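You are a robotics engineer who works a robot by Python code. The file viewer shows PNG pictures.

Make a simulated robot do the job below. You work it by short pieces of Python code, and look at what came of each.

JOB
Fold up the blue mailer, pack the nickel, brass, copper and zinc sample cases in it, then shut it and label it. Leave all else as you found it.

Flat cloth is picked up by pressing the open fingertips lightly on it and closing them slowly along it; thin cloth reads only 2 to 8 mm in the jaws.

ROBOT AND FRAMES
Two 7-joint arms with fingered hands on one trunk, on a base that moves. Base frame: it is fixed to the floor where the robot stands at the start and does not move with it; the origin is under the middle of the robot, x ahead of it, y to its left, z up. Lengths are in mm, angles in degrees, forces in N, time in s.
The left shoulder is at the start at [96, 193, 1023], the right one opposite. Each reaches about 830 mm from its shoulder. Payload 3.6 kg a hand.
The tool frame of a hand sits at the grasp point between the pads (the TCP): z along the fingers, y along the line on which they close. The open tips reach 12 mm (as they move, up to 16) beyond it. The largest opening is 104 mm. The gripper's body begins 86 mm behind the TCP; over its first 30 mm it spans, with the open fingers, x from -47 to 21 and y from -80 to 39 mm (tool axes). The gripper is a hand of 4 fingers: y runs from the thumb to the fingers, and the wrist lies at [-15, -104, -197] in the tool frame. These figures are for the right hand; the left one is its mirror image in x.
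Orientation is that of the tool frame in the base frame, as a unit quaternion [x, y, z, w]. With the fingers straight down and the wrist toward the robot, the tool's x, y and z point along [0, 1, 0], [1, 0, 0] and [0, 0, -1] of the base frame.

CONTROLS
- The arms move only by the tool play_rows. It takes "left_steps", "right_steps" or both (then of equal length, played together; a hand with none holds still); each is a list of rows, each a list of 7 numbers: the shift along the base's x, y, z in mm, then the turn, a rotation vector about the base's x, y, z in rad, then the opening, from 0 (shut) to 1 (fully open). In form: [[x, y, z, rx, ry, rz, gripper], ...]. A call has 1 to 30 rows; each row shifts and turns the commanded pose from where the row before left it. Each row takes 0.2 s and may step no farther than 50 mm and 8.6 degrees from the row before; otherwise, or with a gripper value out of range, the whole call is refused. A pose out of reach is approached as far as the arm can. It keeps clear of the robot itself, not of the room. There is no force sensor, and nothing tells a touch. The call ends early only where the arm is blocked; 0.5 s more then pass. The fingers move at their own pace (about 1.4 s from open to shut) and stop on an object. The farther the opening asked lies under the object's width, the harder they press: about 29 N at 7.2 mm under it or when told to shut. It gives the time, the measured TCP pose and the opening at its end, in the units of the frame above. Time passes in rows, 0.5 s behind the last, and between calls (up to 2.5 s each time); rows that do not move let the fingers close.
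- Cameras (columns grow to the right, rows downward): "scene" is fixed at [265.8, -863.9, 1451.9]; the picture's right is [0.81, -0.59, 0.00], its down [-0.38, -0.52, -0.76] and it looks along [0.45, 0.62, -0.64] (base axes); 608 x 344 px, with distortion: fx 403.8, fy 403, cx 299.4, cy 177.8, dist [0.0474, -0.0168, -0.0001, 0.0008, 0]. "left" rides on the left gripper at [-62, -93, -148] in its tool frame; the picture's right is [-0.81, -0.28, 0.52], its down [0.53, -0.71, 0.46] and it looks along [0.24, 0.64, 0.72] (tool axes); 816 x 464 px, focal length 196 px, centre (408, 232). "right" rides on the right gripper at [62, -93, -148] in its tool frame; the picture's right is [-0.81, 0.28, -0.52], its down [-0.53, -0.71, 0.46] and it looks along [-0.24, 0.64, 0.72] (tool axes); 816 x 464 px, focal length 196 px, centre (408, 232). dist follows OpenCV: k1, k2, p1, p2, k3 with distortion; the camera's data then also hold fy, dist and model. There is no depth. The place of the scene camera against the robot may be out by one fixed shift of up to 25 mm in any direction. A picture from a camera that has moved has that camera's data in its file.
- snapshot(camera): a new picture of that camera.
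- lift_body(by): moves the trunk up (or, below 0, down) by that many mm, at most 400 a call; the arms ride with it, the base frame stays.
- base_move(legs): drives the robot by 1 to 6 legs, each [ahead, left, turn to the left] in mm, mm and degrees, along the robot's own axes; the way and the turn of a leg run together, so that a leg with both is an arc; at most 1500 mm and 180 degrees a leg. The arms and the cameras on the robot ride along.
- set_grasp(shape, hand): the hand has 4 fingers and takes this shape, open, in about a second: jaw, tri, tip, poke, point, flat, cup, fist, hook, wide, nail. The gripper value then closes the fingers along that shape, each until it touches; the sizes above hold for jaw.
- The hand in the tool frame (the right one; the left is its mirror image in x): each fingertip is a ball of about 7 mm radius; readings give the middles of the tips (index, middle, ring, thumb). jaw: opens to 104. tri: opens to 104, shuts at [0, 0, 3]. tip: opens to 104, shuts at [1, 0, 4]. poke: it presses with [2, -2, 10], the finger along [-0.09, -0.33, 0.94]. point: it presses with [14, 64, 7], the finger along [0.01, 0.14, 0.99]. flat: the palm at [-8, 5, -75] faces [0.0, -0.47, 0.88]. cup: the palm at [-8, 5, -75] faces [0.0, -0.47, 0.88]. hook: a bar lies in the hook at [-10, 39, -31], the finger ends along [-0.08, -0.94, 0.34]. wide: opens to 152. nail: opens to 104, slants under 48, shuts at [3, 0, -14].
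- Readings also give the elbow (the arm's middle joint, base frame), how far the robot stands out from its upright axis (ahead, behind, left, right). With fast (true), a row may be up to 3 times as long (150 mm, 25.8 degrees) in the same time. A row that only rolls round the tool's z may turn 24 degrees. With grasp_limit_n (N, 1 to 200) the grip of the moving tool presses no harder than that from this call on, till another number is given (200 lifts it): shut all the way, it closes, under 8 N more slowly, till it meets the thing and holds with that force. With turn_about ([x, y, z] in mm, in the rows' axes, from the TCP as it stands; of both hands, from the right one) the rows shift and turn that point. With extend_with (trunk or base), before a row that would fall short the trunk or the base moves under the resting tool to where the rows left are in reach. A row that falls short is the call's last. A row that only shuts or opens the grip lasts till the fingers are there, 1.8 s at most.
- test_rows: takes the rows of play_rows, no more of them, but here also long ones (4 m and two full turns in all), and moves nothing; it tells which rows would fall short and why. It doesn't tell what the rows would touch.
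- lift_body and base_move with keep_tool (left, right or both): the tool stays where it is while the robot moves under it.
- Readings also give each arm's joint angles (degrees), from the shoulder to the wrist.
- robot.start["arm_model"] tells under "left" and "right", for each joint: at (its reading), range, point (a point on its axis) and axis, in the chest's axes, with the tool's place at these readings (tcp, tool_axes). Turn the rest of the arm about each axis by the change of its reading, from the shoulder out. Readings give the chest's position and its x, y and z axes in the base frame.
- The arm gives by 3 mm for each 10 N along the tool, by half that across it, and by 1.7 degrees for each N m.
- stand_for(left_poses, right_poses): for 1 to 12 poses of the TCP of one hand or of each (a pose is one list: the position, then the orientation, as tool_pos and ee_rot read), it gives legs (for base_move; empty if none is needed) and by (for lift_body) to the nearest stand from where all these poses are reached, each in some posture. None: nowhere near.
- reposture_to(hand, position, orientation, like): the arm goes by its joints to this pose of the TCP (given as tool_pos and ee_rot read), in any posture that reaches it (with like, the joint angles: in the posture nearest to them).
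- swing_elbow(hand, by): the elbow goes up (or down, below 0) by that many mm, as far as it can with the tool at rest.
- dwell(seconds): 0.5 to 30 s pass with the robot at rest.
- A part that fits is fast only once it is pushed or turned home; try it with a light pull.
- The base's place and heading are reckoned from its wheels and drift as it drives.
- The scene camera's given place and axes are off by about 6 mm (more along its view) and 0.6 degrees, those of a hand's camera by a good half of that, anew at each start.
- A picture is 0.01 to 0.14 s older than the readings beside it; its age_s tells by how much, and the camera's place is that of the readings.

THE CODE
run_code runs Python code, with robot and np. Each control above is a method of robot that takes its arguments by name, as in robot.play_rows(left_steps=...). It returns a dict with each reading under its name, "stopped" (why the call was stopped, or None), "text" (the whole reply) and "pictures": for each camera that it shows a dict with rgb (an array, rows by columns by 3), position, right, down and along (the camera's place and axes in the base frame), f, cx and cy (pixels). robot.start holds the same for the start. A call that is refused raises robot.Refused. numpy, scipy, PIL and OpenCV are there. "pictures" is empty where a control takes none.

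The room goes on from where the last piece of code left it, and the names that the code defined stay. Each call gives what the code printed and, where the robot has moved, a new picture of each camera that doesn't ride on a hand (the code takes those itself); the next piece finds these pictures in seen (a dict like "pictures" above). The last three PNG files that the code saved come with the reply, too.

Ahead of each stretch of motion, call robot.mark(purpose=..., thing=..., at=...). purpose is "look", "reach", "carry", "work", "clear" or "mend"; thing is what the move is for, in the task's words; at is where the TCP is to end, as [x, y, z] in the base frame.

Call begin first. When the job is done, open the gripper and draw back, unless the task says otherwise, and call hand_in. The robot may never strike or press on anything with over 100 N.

Request:
begin()

```text
The code runs in /workdir/runs/start0.
clock: 0.0
left_tool_pos: [485.5, -15.1, 1021.3]
left_ee_rot: [0.707, 0.707, 0.001, 0.0]
left_gripper_width: 103.8
left_shape: jaw
left_fingertips: [[-5.1, 57.4, 2.8], [10.8, 59.3, 3.6], [28.4, 60.8, 0.2], [0.9, -59.0, 1.7]]
left_joint angles: [136.6, 16.8, -62.3, 109.3, 69.7, -115.2, 81.5]
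left_elbow: [394.0, 258.3, 1087.1]
right_tool_pos: [304.0, -438.6, 919.8]
right_ee_rot: [0.707, 0.707, 0.0, 0.0]
right_gripper_width: 103.6
right_shape: jaw
right_fingertips: [[5.8, 58.0, 2.9], [-11.2, 59.3, 3.6], [-27.7, 59.6, 0.5], [-0.4, -58.5, 1.6]]
right_joint angles: [-7.0, 56.1, 88.1, 132.5, 90.1, -97.8, 8.7]
right_elbow: [-3.5, -468.6, 913.9]
trunk travel left (down, up): [-250.0, 286.0]
robot x, y, heading: [-1.1, -1.2, -0.1]
stands out: [561.0, 292.0, 323.0, 540.0]
chest position: [80.7, -1.3, 1033.5]
chest axes: [[0.8012, 0.0, -0.5984], [0.0, 1.0, 0.0], [0.5984, 0.0, 0.8012]]
at 0 s; pictures: scene
```

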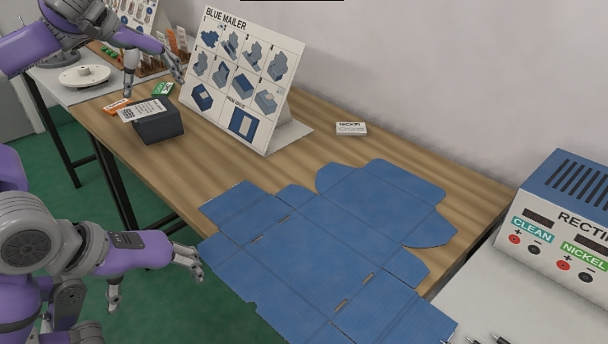

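```python
from PIL import Image
import cv2, json
print(robot.start.keys())
for k,v in robot.start.items():
    if k not in ('pictures',): print(k, v if k!='text' else '')
P={}
for c in ['scene','left','right']:
    r=robot.snapshot(camera=c)
    p=r['pictures'][c]; P[c]=p
    print(c,{k:v for k,v in p.items() if k!='rgb'})
Image.fromarray(P['scene']['rgb']).resize((1824,1032),Image.LANCZOS).save('s.png')
Image.fromarray(P['left']['rgb']).resize((1632,928),Image.LANCZOS).save('l.png')
Image.fromarray(P['right']['rgb']).resize((1632,928),Image.LANCZOS).save('r.png')
```

```text
dict_keys(['stopped', 'text', 'clock', 'left_tool_pos', 'left_ee_rot', 'left_gripper_width', 'left_shape', 'left_fingertips', 'left_joint angles', 'left_elbow', 'right_tool_pos', 'right_ee_rot', 'right_gripper_width', 'right_shape', 'right_fingertips', 'right_joint angles', 'right_elbow', 'trunk travel left (down, up)', 'robot x, y, heading', 'stands out', 'chest position', 'chest axes', 'pictures', 'arm_model'])
stopped None
text 
clock 0.0
left_tool_pos [485.5, -15.1, 1021.3]
left_ee_rot [0.707, 0.707, 0.001, 0.0]
left_gripper_width 103.8
left_shape jaw
left_fingertips [[-5.1, 57.4, 2.8], [10.8, 59.3, 3.6], [28.4, 60.8, 0.2], [0.9, -59.0, 1.7]]
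left_joint angles [136.6, 16.8, -62.3, 109.3, 69.7, -115.2, 81.5]
left_elbow [394.0, 258.3, 1087.1]
right_tool_pos [304.0, -438.6, 919.8]
right_ee_rot [0.707, 0.707, 0.0, 0.0]
right_gripper_width 103.6
right_shape jaw
right_fingertips [[5.8, 58.0, 2.9], [-11.2, 59.3, 3.6], [-27.7, 59.6, 0.5], [-0.4, -58.5, 1.6]]
right_joint angles [-7.0, 56.1, 88.1, 132.5, 90.1, -97.8, 8.7]
right_elbow [-3.5, -468.6, 913.9]
trunk travel left (down, up) [-250.0, 286.0]
robot x, y, heading [-1.1, -1.2, -0.1]
stands out [561.0, 292.0, 323.0, 540.0]
chest position [80.7, -1.3, 1033.5]
chest axes [[0.8012, 0.0, -0.5984], [0.0, 1.0, 0.0], [0.5984, 0.0, 0.8012]]
arm_model {'left': {'at': [136.6, 16.78, -62.25, 109.26, 69.69, -115.17, 81.49], 'range': [[-66.0, 170.0], [-23.0, 147.0], [-147.0, 147.0], [2.0, 144.0], [-164.0, 164.0], [-115.0, 115.0], [-172.0, 172.0]], 'point': [[20.0, 124.6, 0.0], [20.0, 192.6, 0.0], [81.6, 219.6, 65.1], [220.5, 258.0, 231.8], [202.9, 175.3, 278.6], [130.3, 0.0, 327.1], [183.1, 0.0, 311.7]], 'axis': [[0.0, -1.0, 0.0], [-0.7266, 0.0, 0.6871], [-0.6578, -0.2886, -0.6957], [0.7354, -0.4458, -0.5104], [0.3707, 0.8951, -0.2477], [-0.2768, -0.1481, -0.9495], [-0.96, -0.0001, 0.2799]], 'slides': [False, False, False, False, False, False, False], 'tcp': [332.0, -15.0, 231.6], 'tool_axes': [[-0.0001, 1.0, 0.0], [0.8013, 0.0001, 0.5983], [0.5983, 0.0, -0.8013]]}, 'right': {'at': [-6.96, 56.14, 88.1, 132.47, 90.1, -97.78, 8.69], 'range': [[-66.0, 170.0], [-23.0, 147.0], [-147.0, 147.0], [2.0, 144.0], [-164.0, 164.0], [-115.0, 115.0], [-172.0, 172.0]], 'point': [[20.0, -124.6, 0.0], [20.0, -192.6, 0.0], [13.7, -270.3, -51.8], [2.8, -467.9, -148.7], [17.3, -482.9, -54.3], [45.5, -453.6, 137.3], [98.3, -453.6, 121.9]], 'axis': [[0.0, -1.0, 0.0], [-0.9926, 0.0, 0.1212], [-0.0675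, -0.8304, -0.5531], [-0.9888, -0.0184, 0.1484], [0.144, 0.1498, 0.9782], [0.0421, -0.9885, 0.1452], [0.9601, -0.0002, -0.2797]], 'slides': [False, False, False, False, False, False, False], 'tcp': [247.2, -438.7, 41.8], 'tool_axes': [[0.0002, 1.0, -0.0002], [0.8011, 0.0, 0.5985], [0.5985, -0.0003, -0.8011]]}}
scene {'position': array([ 265.8, -863.9, 1451.9]), 'right': array([ 0.8078, -0.5894,  0.    ]), 'down': array([-0.3801, -0.5209, -0.7643]), 'along': array([ 0.4505,  0.6174, -0.6449]), 'f': 403.8, 'cx': 299.4, 'cy': 177.8, 'fy': 403.0, 'dist': array([ 0.0474, -0.0168, -0.0001,  0.0008,  0.    ]), 'model': 'radial', 'age_s': 0.124}
left {'position': array([ 392.2,  -76. , 1168. ]), 'right': array([-0.2746, -0.8103, -0.5177]), 'down': array([-0.7131,  0.5328, -0.4557]), 'along': array([ 0.645,  0.244, -0.724]), 'f': 196.5, 'cx': 408.0, 'cy': 232.0, 'age_s': 0.104}
right {'position': array([ 209.4, -376. , 1068.9]), 'right': array([ 0.2764, -0.81  ,  0.5173]), 'down': array([-0.7128, -0.5338, -0.4549]), 'along': array([ 0.6446, -0.243 , -0.7249]), 'f': 196.5, 'cx': 408.0, 'cy': 232.0, 'age_s': 0.122}
at 0 s; pictures: s.png, l.png, r.png
```

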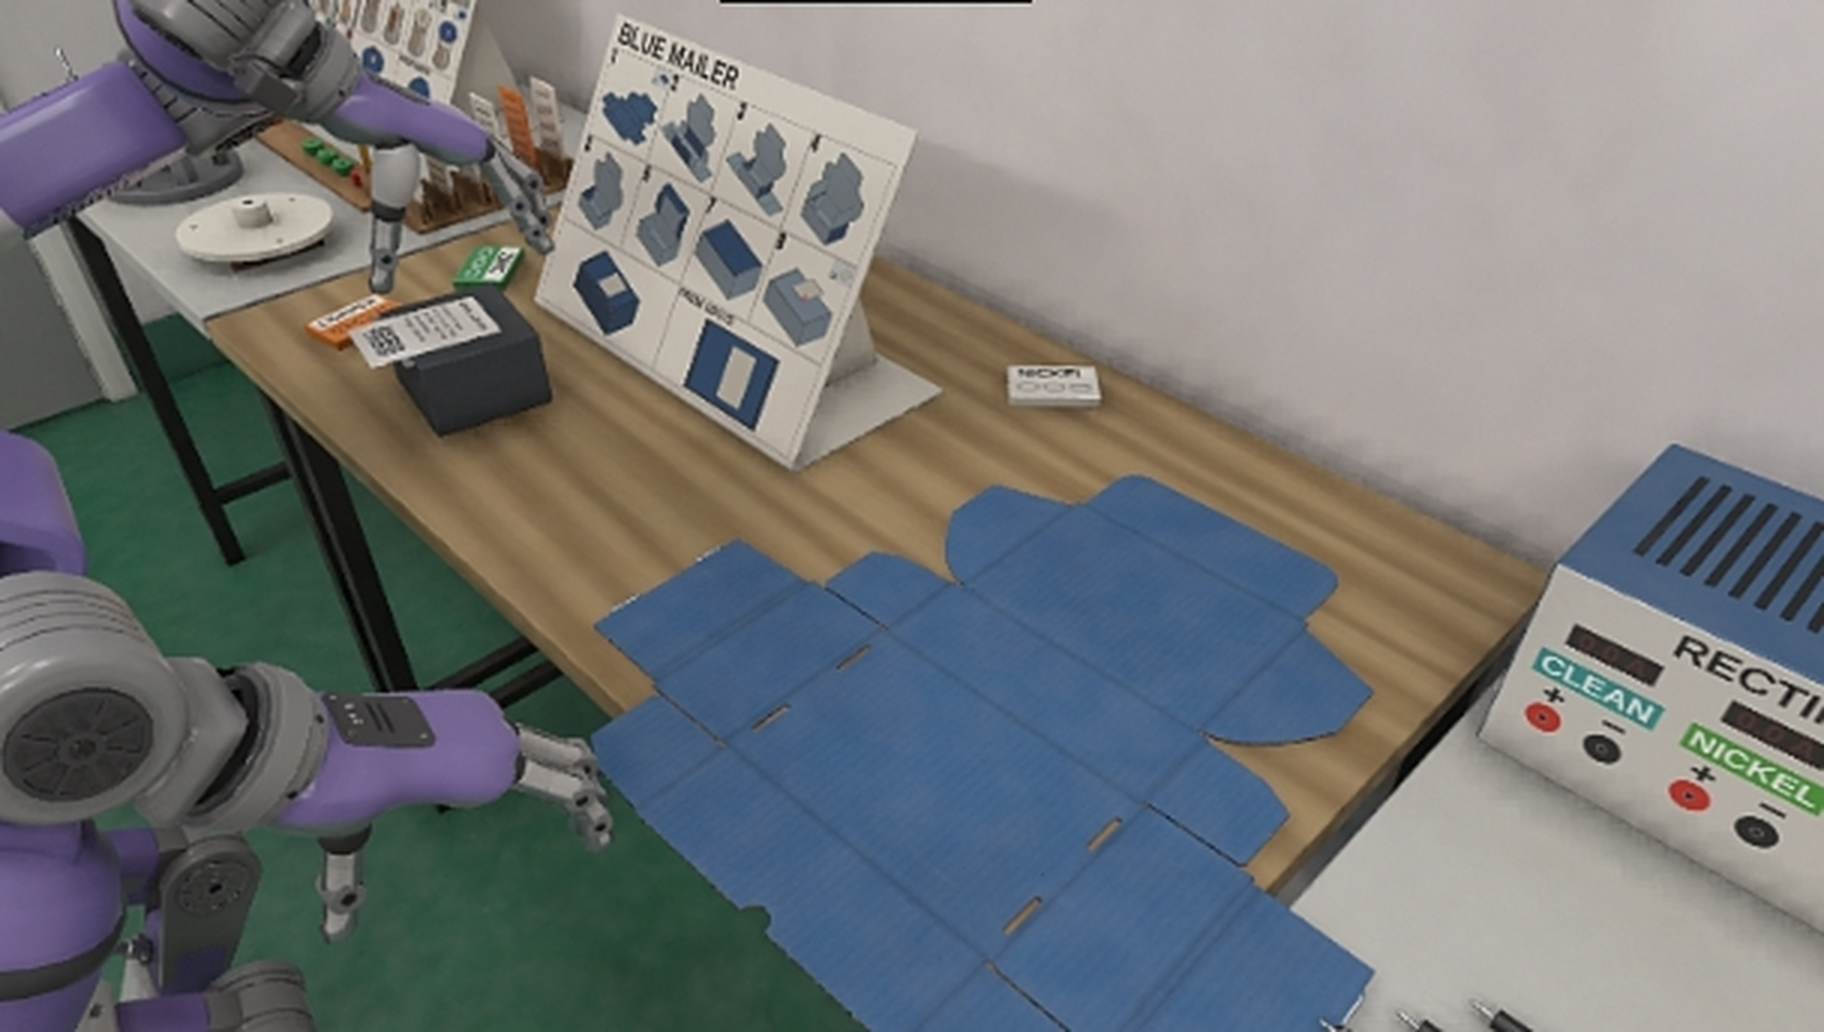

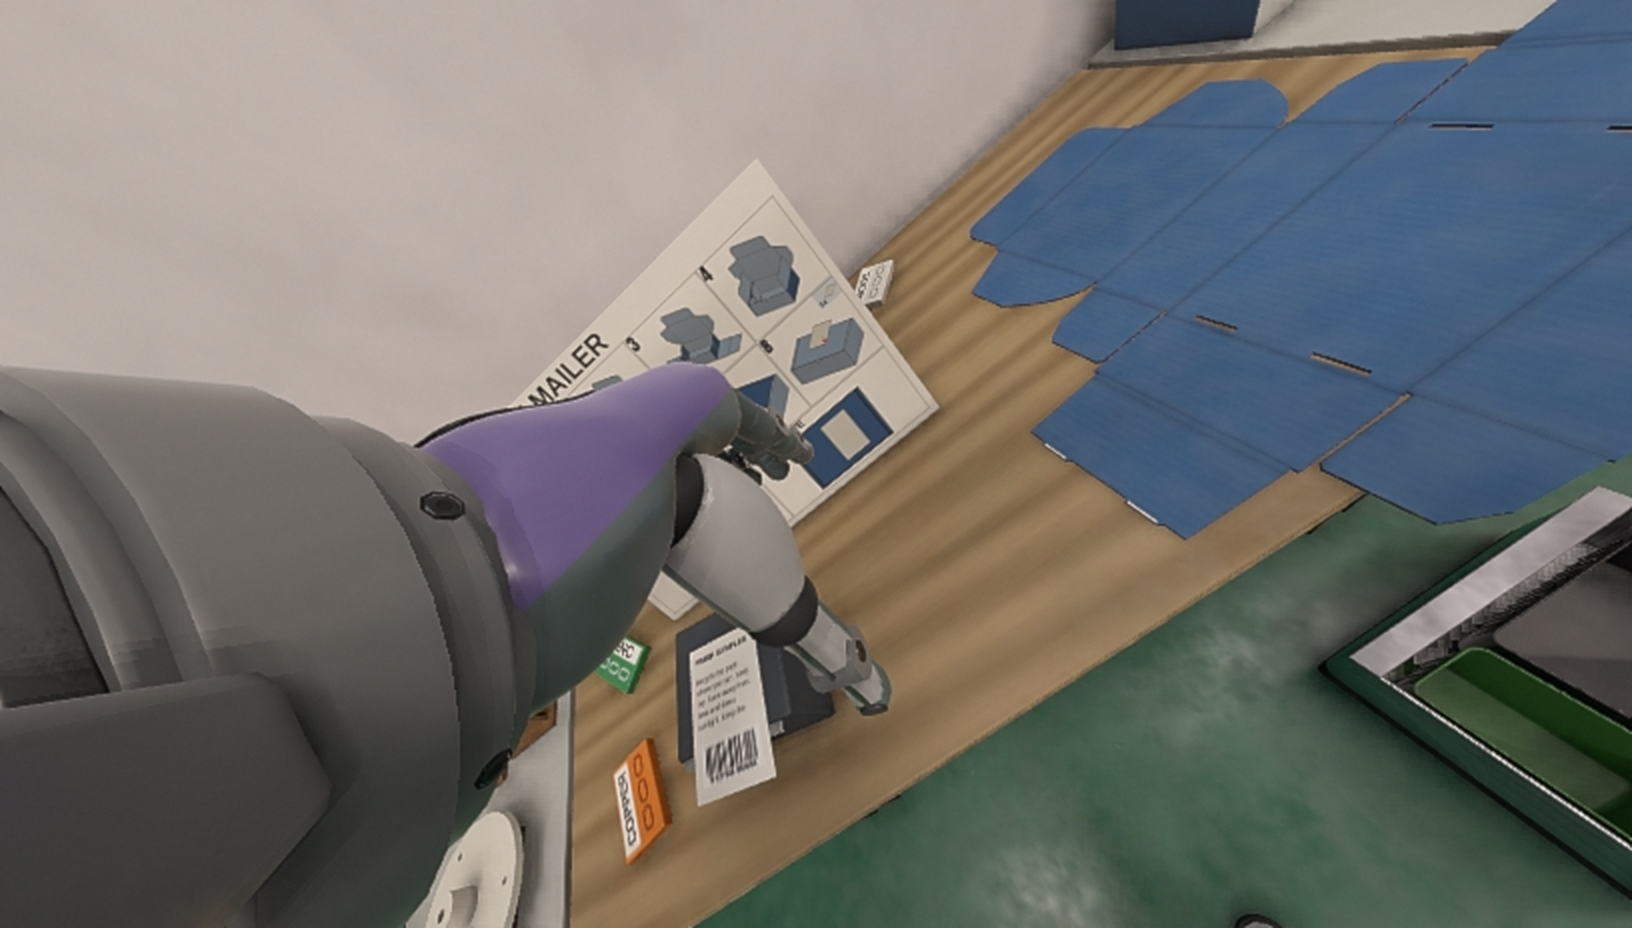

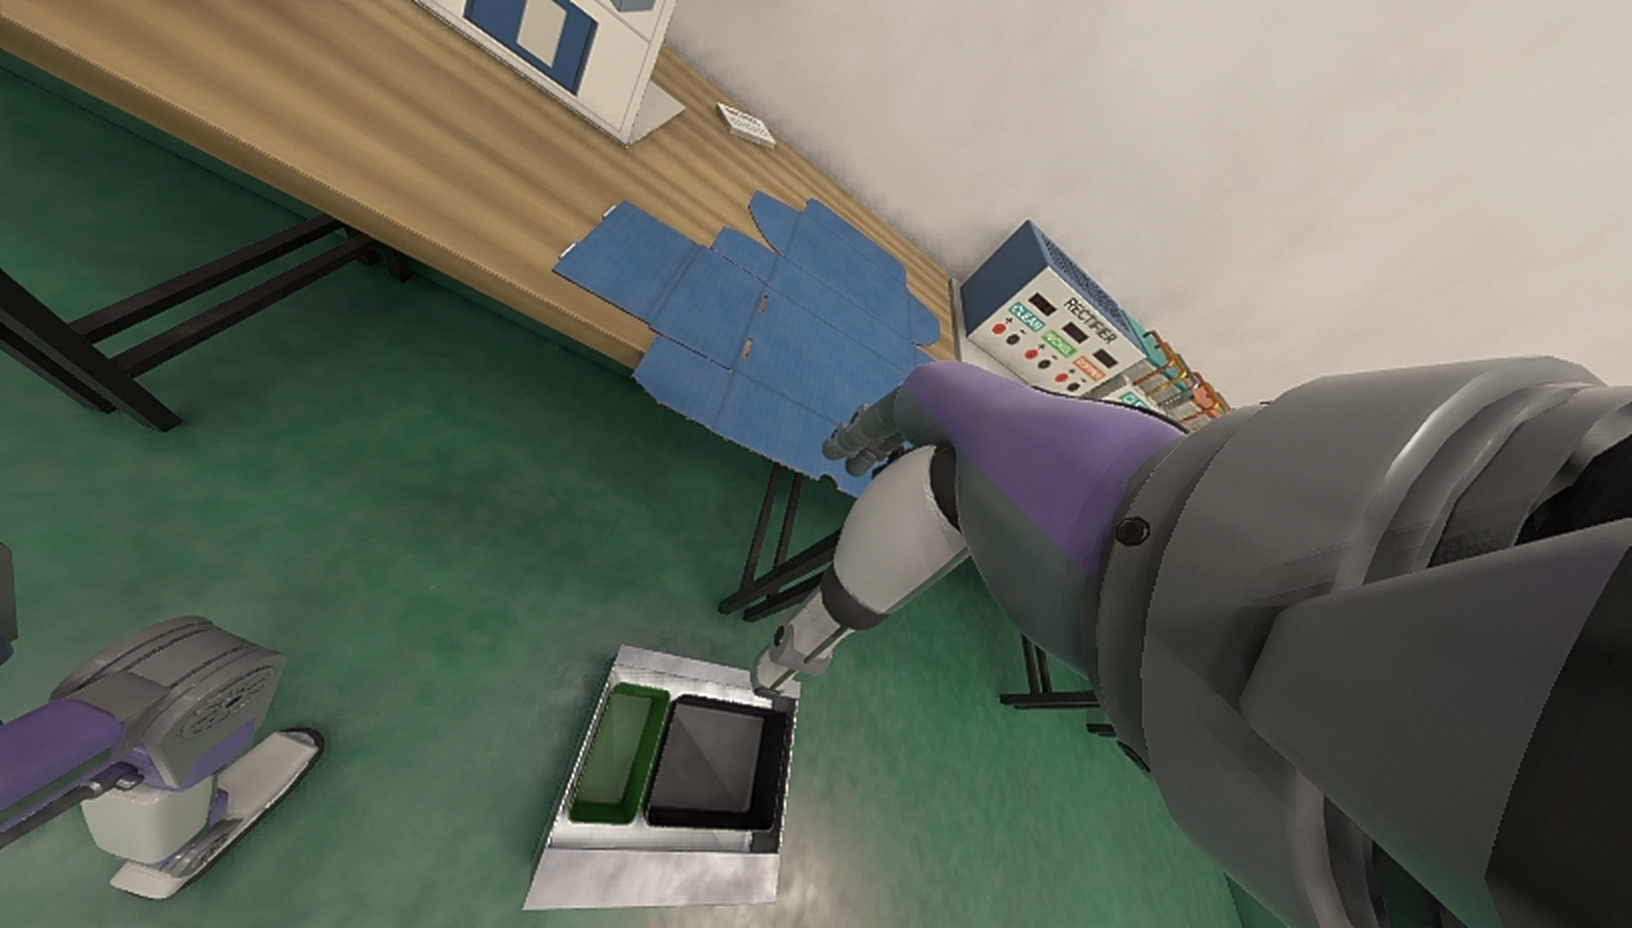

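```python
from scipy.spatial.transform import Rotation as Rot
def cam_R(p): return np.array([p['right'],p['down'],p['along']],float)
def ray(p,u,v):
    fx=p['f']; fy=p.get('fy',p['f'])
    if 'dist' in p:
        K=np.array([[fx,0,p['cx']],[0,fy,p['cy']],[0,0,1]])
        x,y=cv2.undistortPoints(np.array([[[u,v]]],float),K,np.array(p['dist'],float))[0,0]
    else: x,y=(u-p['cx'])/fx,(v-p['cy'])/fy
    d=cam_R(p).T@np.array([x,y,1.]); return np.array(p['position'],float),d/np.linalg.norm(d)
def proj(p,X):
    X=np.atleast_2d(np.array(X,float)); c=(X-p['position'])@cam_R(p).T
    x=c[:,0]/c[:,2]; y=c[:,1]/c[:,2]
    if 'dist' in p:
        k1,k2,p1,p2,k3=p['dist']; r2=x*x+y*y; s=1+k1*r2+k2*r2*r2+k3*r2**3
        x,y=x*s+2*p1*x*y+p2*(r2+2*x*x), y*s+p1*(r2+2*y*y)+2*p2*x*y
    return np.stack([p['f']*x+p['cx'],p.get('fy',p['f'])*y+p['cy']],1)
def onz(p,u,v,z):
    o,d=ray(p,u,v); return o+d*(z-o[2])/d[2]
def tri(*obs):
    A=np.zeros((3,3));b=np.zeros(3);rs=[]
    for p,u,v in obs:
        o,d=ray(p,u,v); M=np.eye(3)-np.outer(d,d); A+=M;b+=M@o;rs.append((o,M))
    X=np.linalg.solve(A,b); return X.round(1),[round(float(np.linalg.norm(M@(X-o))),1) for o,M in rs]
def crop(p,x0,y0,x1,y1,s,name,grid=0):
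    im=cv2.resize(p['rgb'][y0:y1,x0:x1],None,fx=s,fy=s,interpolation=cv2.INTER_CUBIC)
    if grid:
        for x in range((x0//grid+1)*grid,x1,grid):
            X=int((x-x0+.5)*s); cv2.line(im,(X,0),(X,8),(255,255,0),1); cv2.putText(im,str(x),(X-12,20),0,.4,(255,255,0),1)
        for y in range((y0//grid+1)*grid,y1,grid):
            Y=int((y-y0+.5)*s); cv2.line(im,(0,Y),(8,Y),(255,255,0),1); cv2.putText(im,str(y),(10,Y+4),0,.4,(255,255,0),1)
    Image.fromarray(im).save(name)
P0=dict(P)
# stack several scene pictures
def stack(c,n=6):
    ps=[robot.snapshot(camera=c)['pictures'][c] for i in range(n)]
    p=dict(ps[-1]); p['rgb']=np.mean([q['rgb'].astype(float) for q in ps],0).round().astype(np.uint8); 
    return p
ps=[robot.snapshot(camera='scene')['pictures']['scene']['rgb'] for i in range(2)]
print(np.abs(ps[0].astype(int)-ps[1]).mean())
crop(P['scene'],170,0,320,160,7,'a.png')
crop(P['left'],240,70,480,320,5,'b.png')
S=lambda u,v:(P0['scene'],(u+.5)/3-.5,(v+.5)/3-.5)
L=lambda u,v:(P0['left'],(u+.5)/2-.5,(v+.5)/2-.5)
R=lambda u,v:(P0['right'],(u+.5)/2-.5,(v+.5)/2-.5)
print('inner left front',tri(S(595,626),L(1186,539),R(553,269)))
print('inner left back',tri(S(738,540),L(1032,432),R(625,201)))
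print('base FL',tri(S(724,742),L(1410,395),R(733,370)))
print('slot1',tri(S(770,717),L(1341,363),R(747,348)))
print('slot2',tri(S(853,657),L(1217,323),R(763,304)))
print('card corner',tri(S(796,468),L(939,408),R(628,146)))
print('nickel',tri(S(1053,382),L(873,283),R(745,122)))
```

```text
0.8005087209302325
inner left front (array([ 466.2, -195. ,  802. ]), [2.7, 3.2, 2.2])
inner left back (array([ 605.8, -169.8,  799.6]), [3.3, 3.1, 1.7])
base FL (array([ 486.9, -353.2,  803.1]), [3.5, 3.6, 1.8])
slot1 (array([ 525.1, -352. ,  802.7]), [2.9, 2.5, 1.2])
slot2 (array([ 605.1, -337.7,  801.4]), [3.6, 2.8, 1.1])
card corner (array([ 696.5, -115.2,  798.8]), [4.8, 4.9, 2.1])
nickel (array([ 971.2, -147.3,  804.9]), [2.1, 2.2, 2.9])
at 0 s; pictures: a.png, b.png
```

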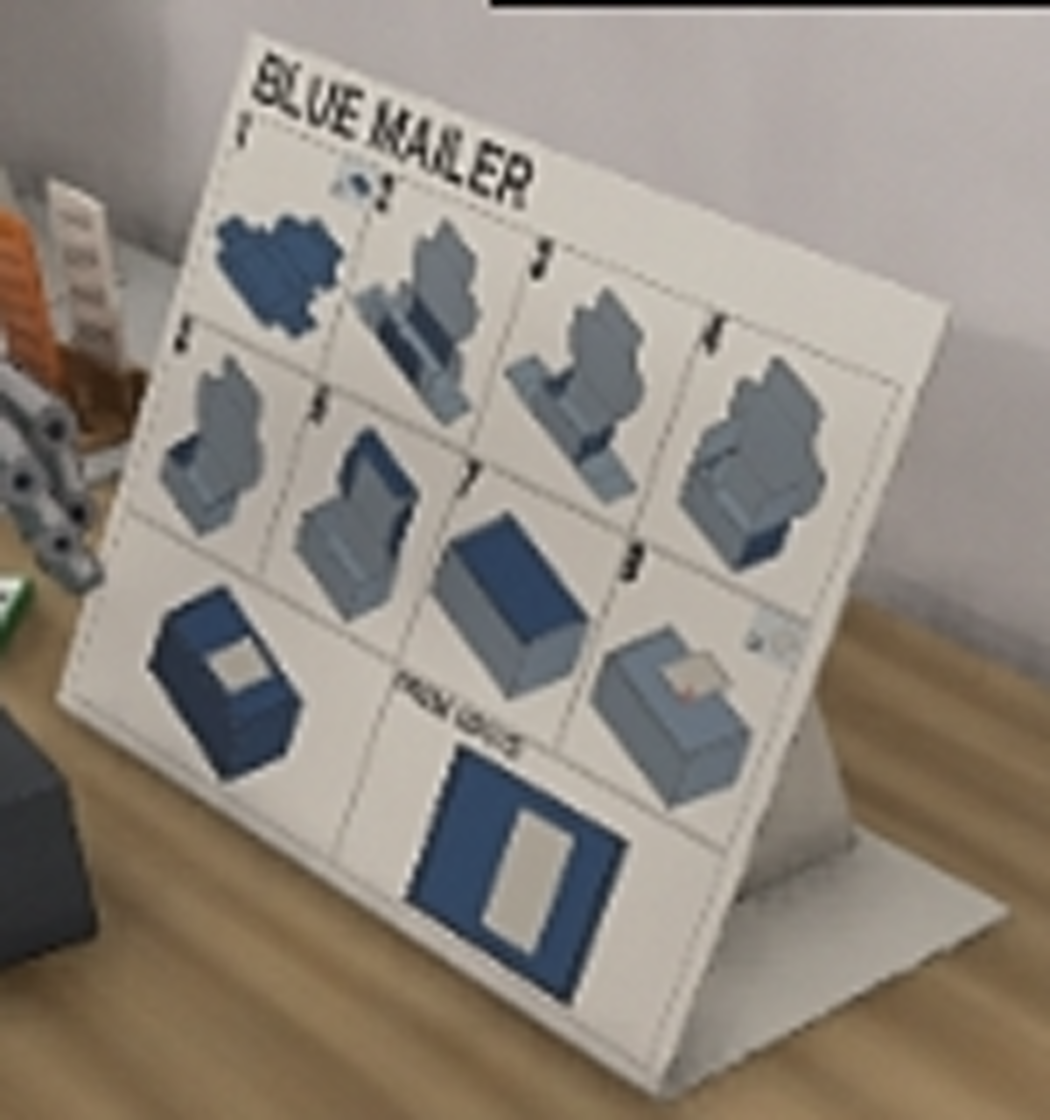

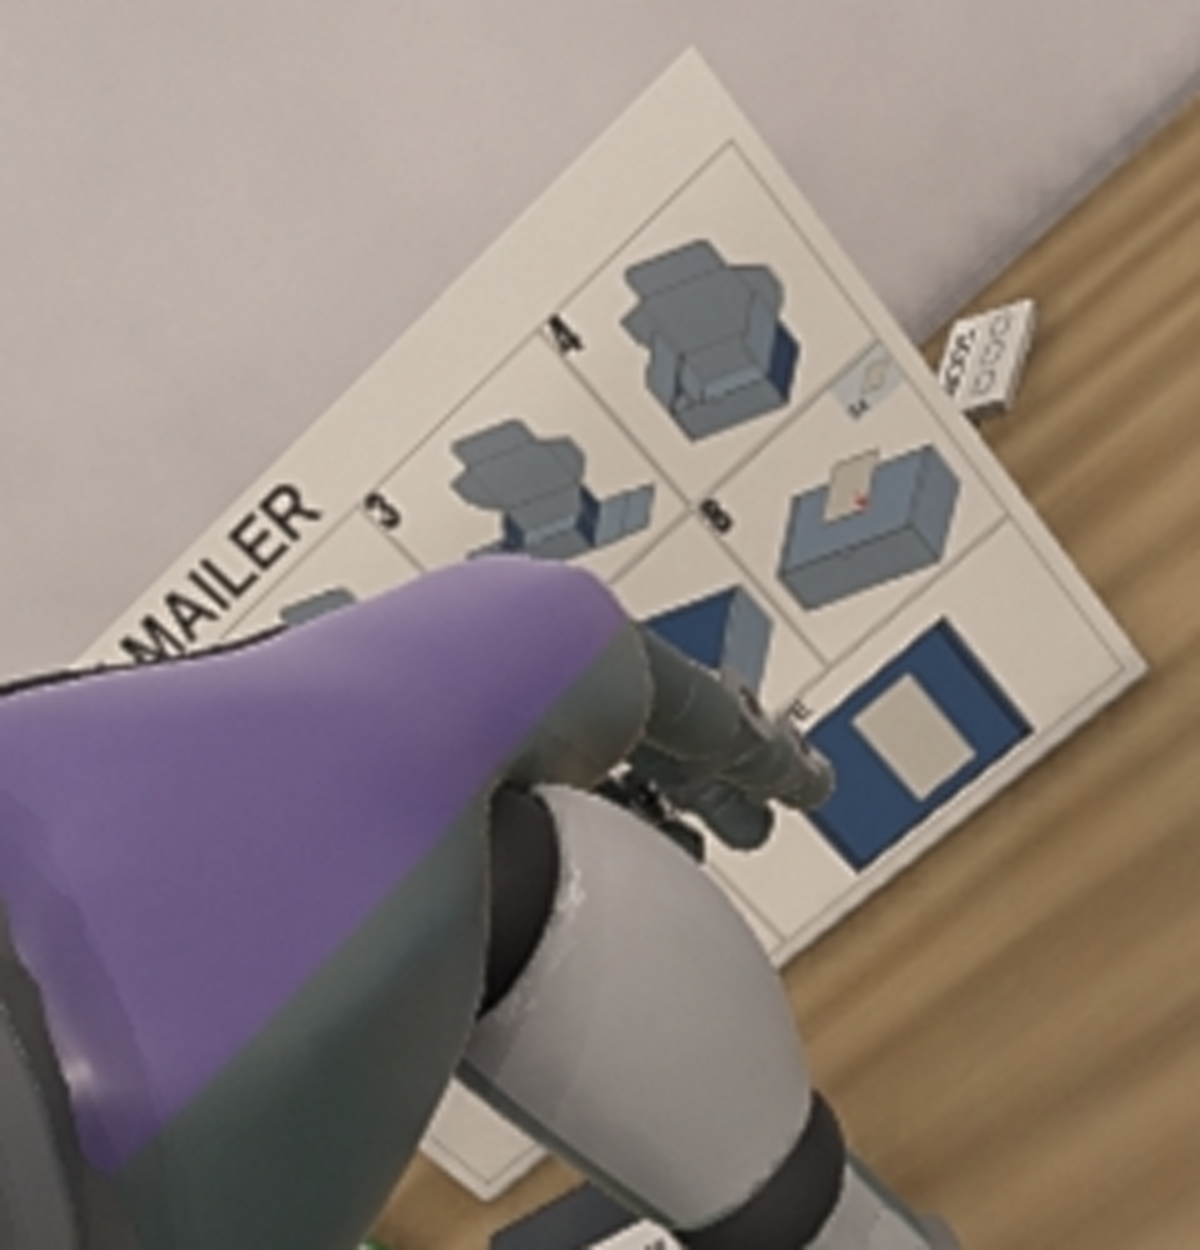

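```python
def ortho(p,z,x0,x1,y0,y1,s,name=None,grid=50):
    # image: up = +x, left=+y
    xs=np.arange(x1,x0,-1/s); ys=np.arange(y1,y0,-1/s)
    Y,X=np.meshgrid(ys,xs); pts=np.stack([X.ravel(),Y.ravel(),np.full(X.size,z)],1)
    uv=proj(p,pts); dep=(pts-p['position'])@p['along']; uv[dep<1]=-100
    im=cv2.remap(p['rgb'],uv[:,0].reshape(X.shape).astype(np.float32),uv[:,1].reshape(X.shape).astype(np.float32),cv2.INTER_CUBIC)
    if grid:
        ov=im.copy()
        for x in range(int(np.ceil(x0/grid))*grid,int(x1),grid):
            r=int(round((x1-x)*s)); cv2.line(ov,(0,r),(im.shape[1],r),(255,255,0),1)
        for y in range(int(np.ceil(y0/grid))*grid,int(y1),grid):
            c=int(round((y1-y)*s)); cv2.line(ov,(c,0),(c,im.shape[0]),(255,255,0),1)
        im=cv2.addWeighted(im,.8,ov,.2,0)
        for x in range(int(np.ceil(x0/grid))*grid,int(x1),grid):
            r=int(round((x1-x)*s)); cv2.putText(im,str(x),(2,r-2),0,.4,(255,255,0),1)
        for y in range(int(np.ceil(y0/grid))*grid,int(y1),grid):
            c=int(round((y1-y)*s)); cv2.putText(im,str(y),(c+2,12),0,.4,(255,255,0),1)
    if name: Image.fromarray(im).save(name)
    return im
ortho(P['scene'],802,330,1100,-850,600,1.2,'a.png')
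ortho(P['left'],802,330,1100,-850,600,1.2,'b.png')
ortho(P['right'],802,330,1100,-850,600,1.2,'c.png')
```

```text
at 0 s; pictures: a.png, b.png, c.png
```

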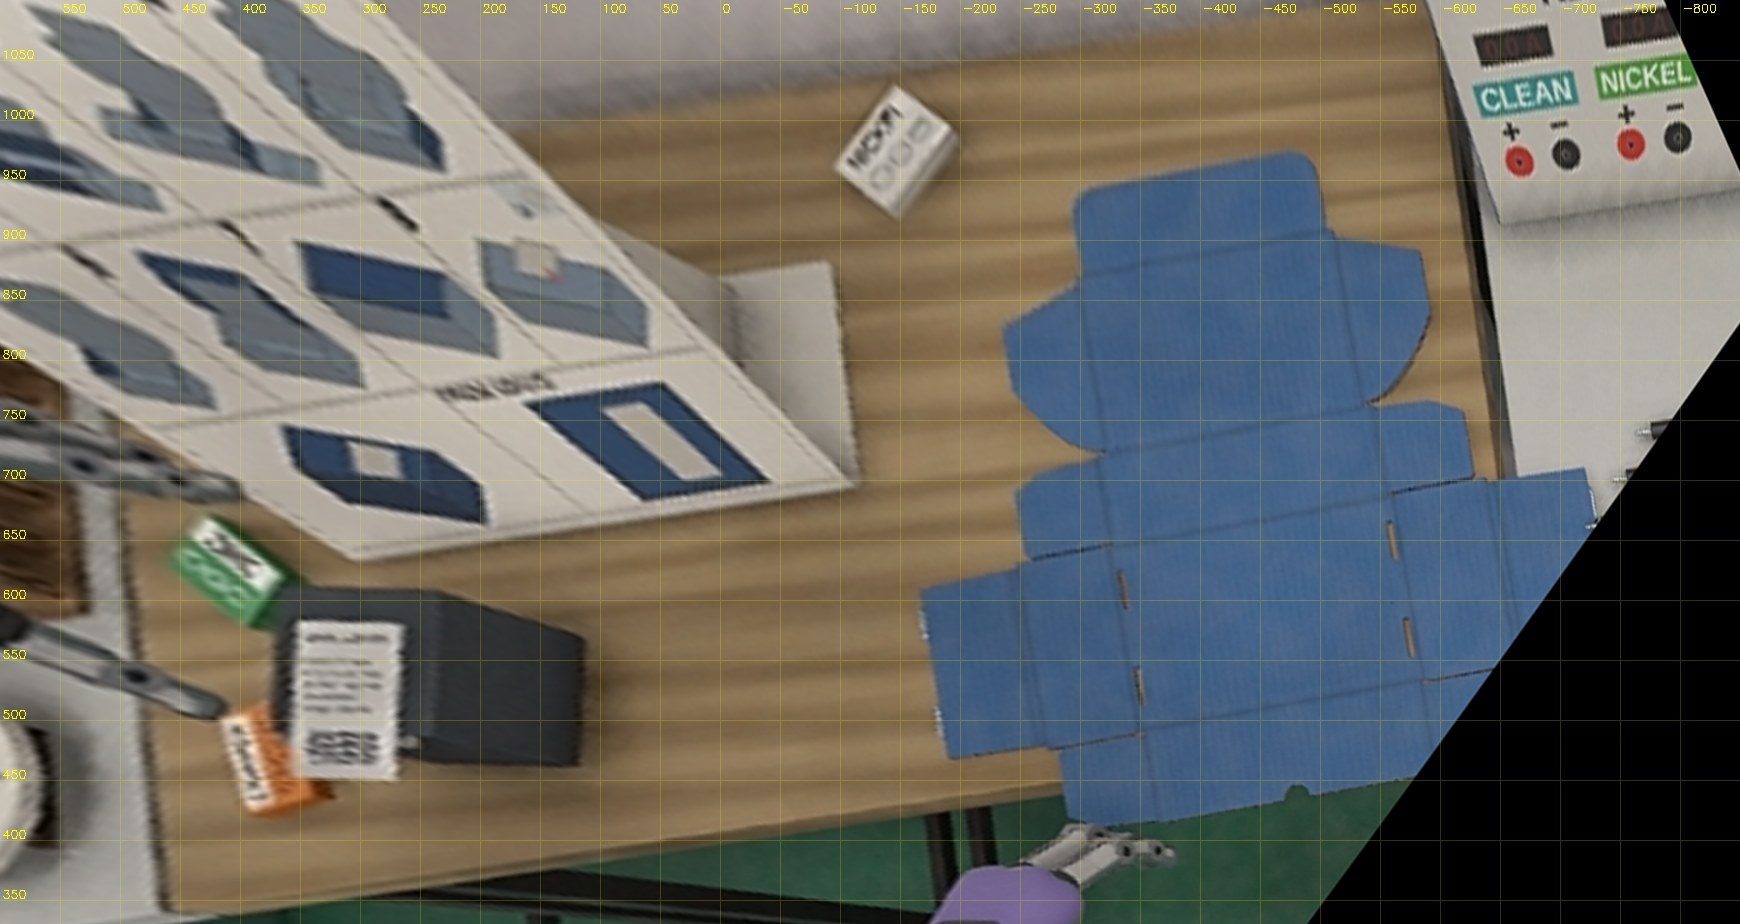

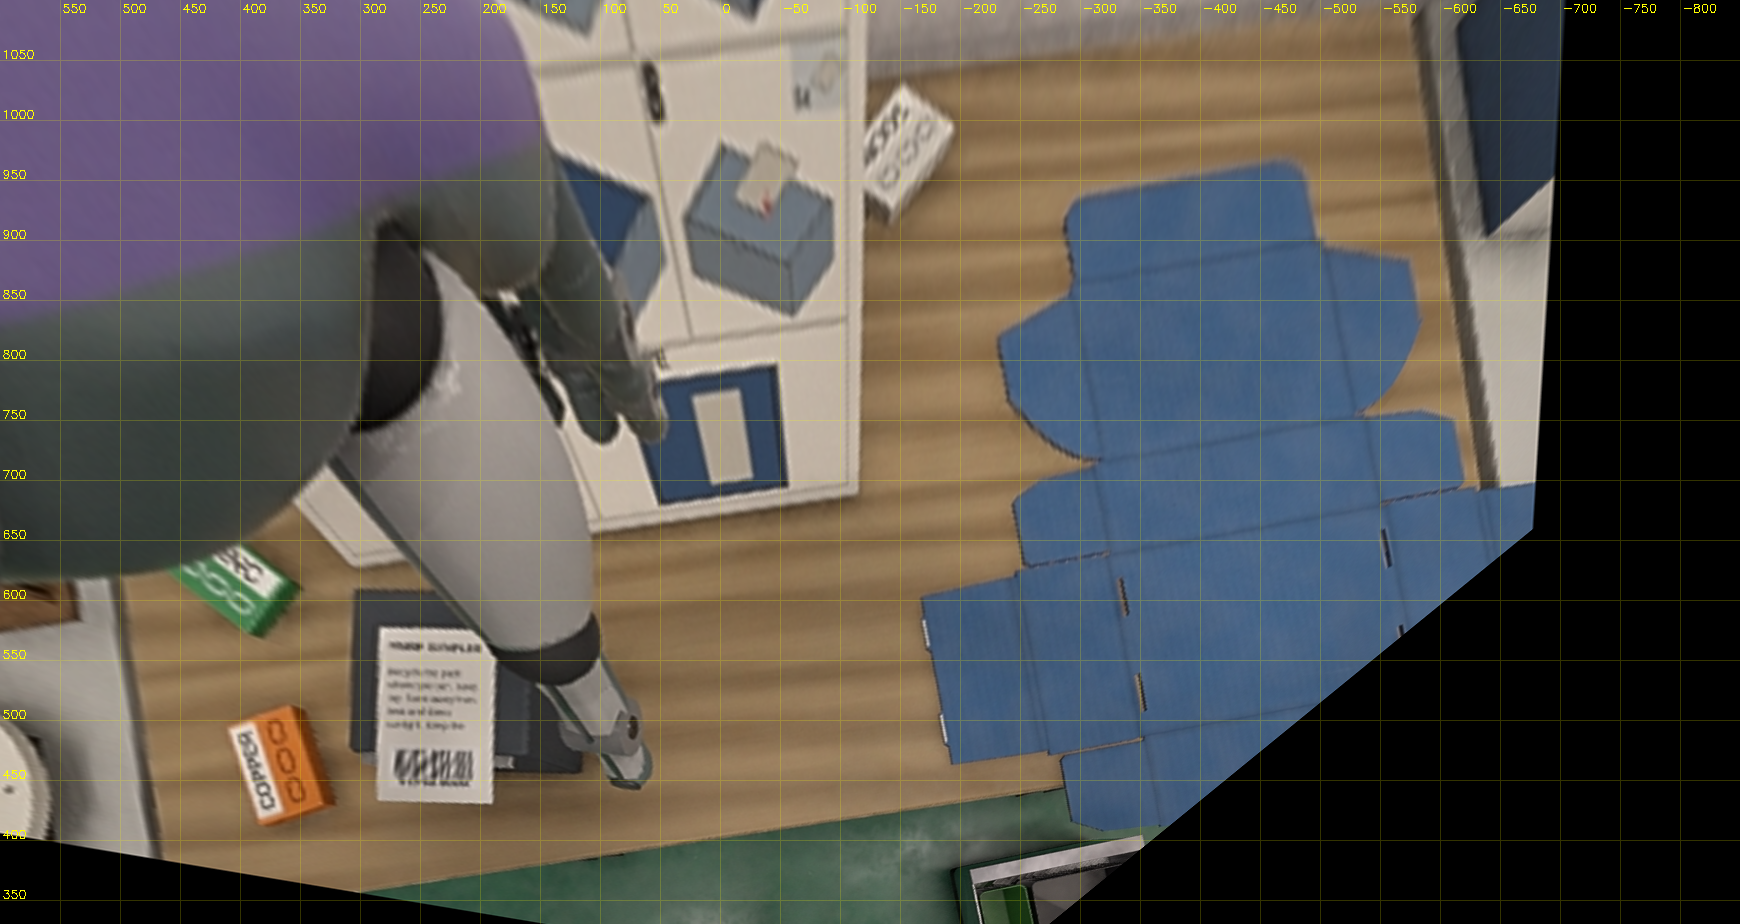

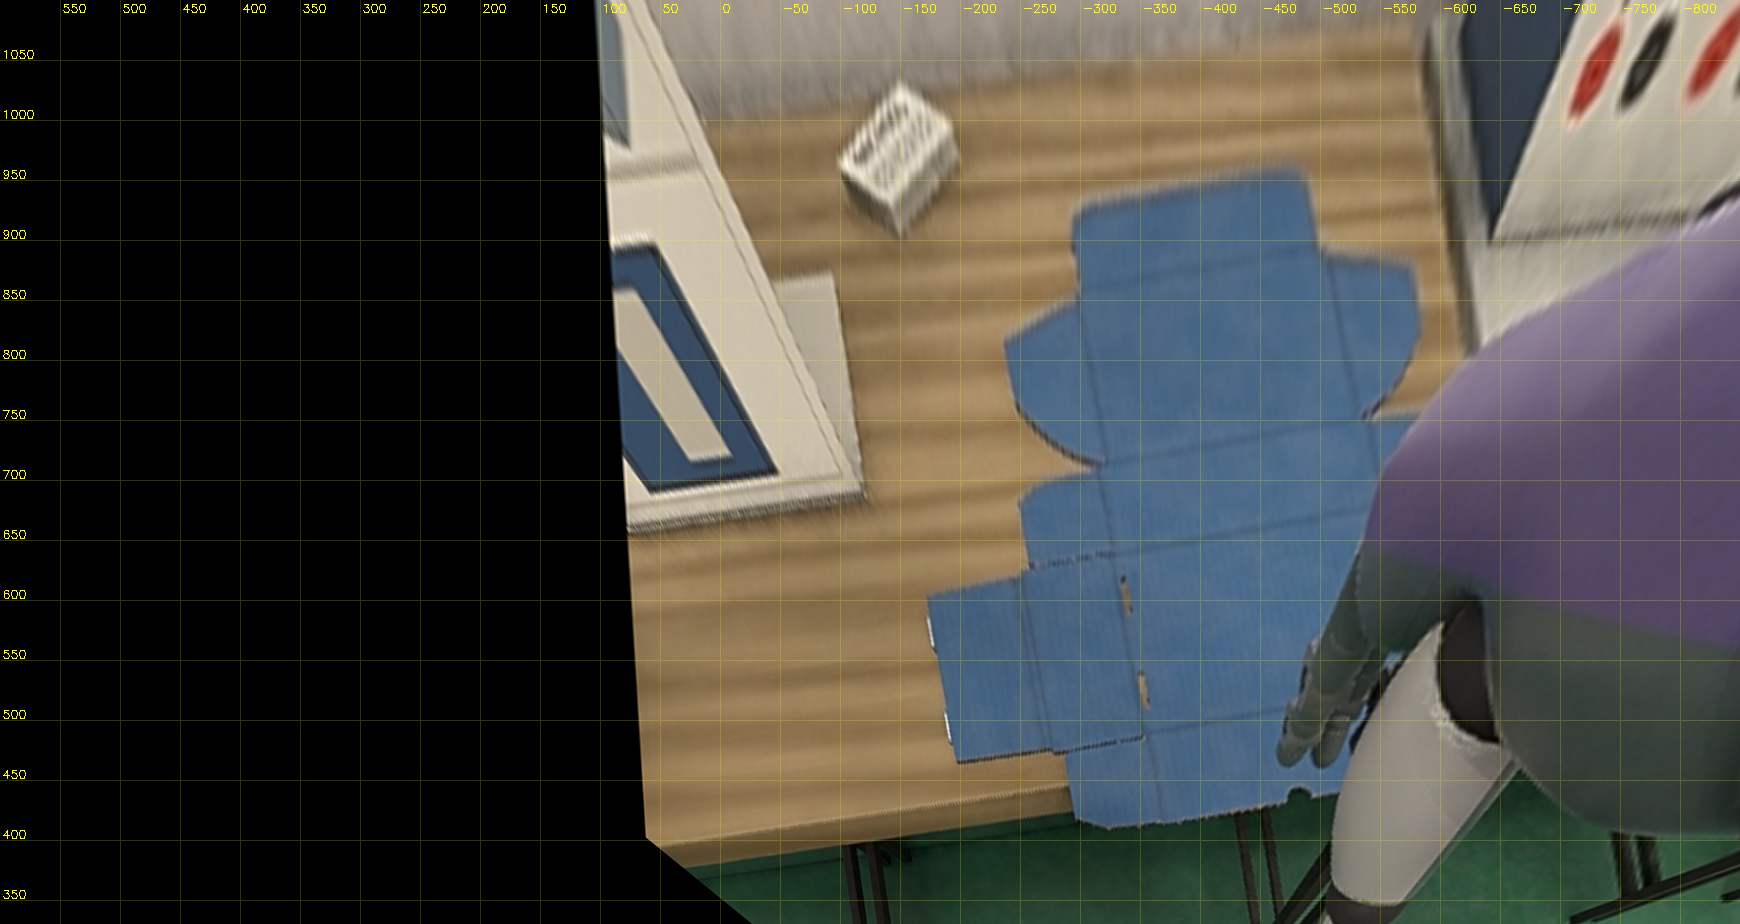

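```python
crop(P['left'],640,220,816,464,5,'a.png',20)
crop(P['right'],240,300,440,464,6,'b.png',20)
print('bin corner?',tri(L(1350,657),R(620,647)))
print('bin corner2?',tri(L(1600,488),R(800,683)))
for uv in [(620,647),(800,683),(778,902),(524,909),(322,745),(115,885),(160,895),(180,425),(725,610),(1003,700)]:
    print(uv,[onz(*R(*uv),z).round() for z in (0,100,200,300)])
print('rect corner top front left',tri(S(1556,563),R(1048,264)))
print('rect corner bottom front left',tri(S(1479,733),R(968,335),L(1255,38)))
print('rect top back left',tri(S(1674,444),R(1029,220)))
print('label', tri(S(349,333),L(699,805)),tri(S(371,367),L(776,777)),tri(S(501,329),L(752,631)),tri(S(472,297),L(690,652)))
print('copper', tri(S(306,327),L(627,866)))
print('card top right',tri(S(917,131),L(757,158)))
crop(P['scene'],90,70,200,160,10,'c.png',10)
```

```text
bin corner? (array([ 344.4, -442.2,  151.9]), [0.4, 0.4])
bin corner2? (array([ 424.2, -836.1,  157.7]), [1.3, 1.3])
(620, 647) [array([ 366., -453.,    0.]), array([ 352., -446.,  100.]), array([ 337., -438.,  200.]), array([ 322., -431.,  300.])]
(800, 683) [array([ 463., -917.,    0.]), array([ 439., -866.,  100.]), array([ 415., -816.,  200.]), array([ 391., -765.,  300.])]
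(778, 902) [array([   63., -1008.,     0.]), array([  76., -949.,  100.]), array([  90., -890.,  200.]), array([ 104., -831.,  300.])]
(524, 909) [array([ -32., -536.,    0.]), array([ -10., -521.,  100.]), array([  13., -506.,  200.]), array([  36., -491.,  300.])]
(322, 745) [array([  76., -128.,    0.]), array([  89., -151.,  100.]), array([ 101., -174.,  200.]), array([ 114., -197.,  300.])]
(115, 885) [array([-97., -60.,   0.]), array([-68., -89., 100.]), array([ -39., -119.,  200.]), array([ -11., -149.,  300.])]
(160, 895) [array([ -97., -107.,    0.]), array([ -68., -132.,  100.]), array([ -40., -157.,  200.]), array([ -11., -182.,  300.])]
(180, 425) [array([399., 415.,   0.]), array([381., 341., 100.]), array([363., 267., 200.]), array([346., 193., 300.])]
(725, 610) [array([ 543., -642.,    0.]), array([ 512., -617.,  100.]), array([ 481., -592.,  200.]), array([ 449., -567.,  300.])]
(1003, 700) [array([  705., -1722.,     0.]), array([  659., -1596.,   100.]), array([  612., -1471.,   200.]), array([  566., -1345.,   300.])]
rect corner top front left (array([ 919.8, -647.2,  955.3]), [0.6, 0.6])
rect corner bottom front left (array([ 912.9, -648.9,  799. ]), [5.2, 2.6, 7.2])
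rect top back left (array([1096.3, -624.7,  954.2]), [2.0, 2.0])
label (array([428.1, 207.7, 878.6]), [3.2, 3.2]) (array([424.3, 130.3, 883.5]), [2.9, 2.9]) (array([538.9, 140.8, 871.8]), [7.8, 7.8]) (array([544.8, 214.2, 873.1]), [2.7, 2.7])
copper (array([414.4, 362.3, 816.5]), [4.3, 4.3])
card top right (array([ 845.9,  -93.2, 1064.1]), [2.0, 2.0])
at 0 s; pictures: a.png, b.png, c.png
```

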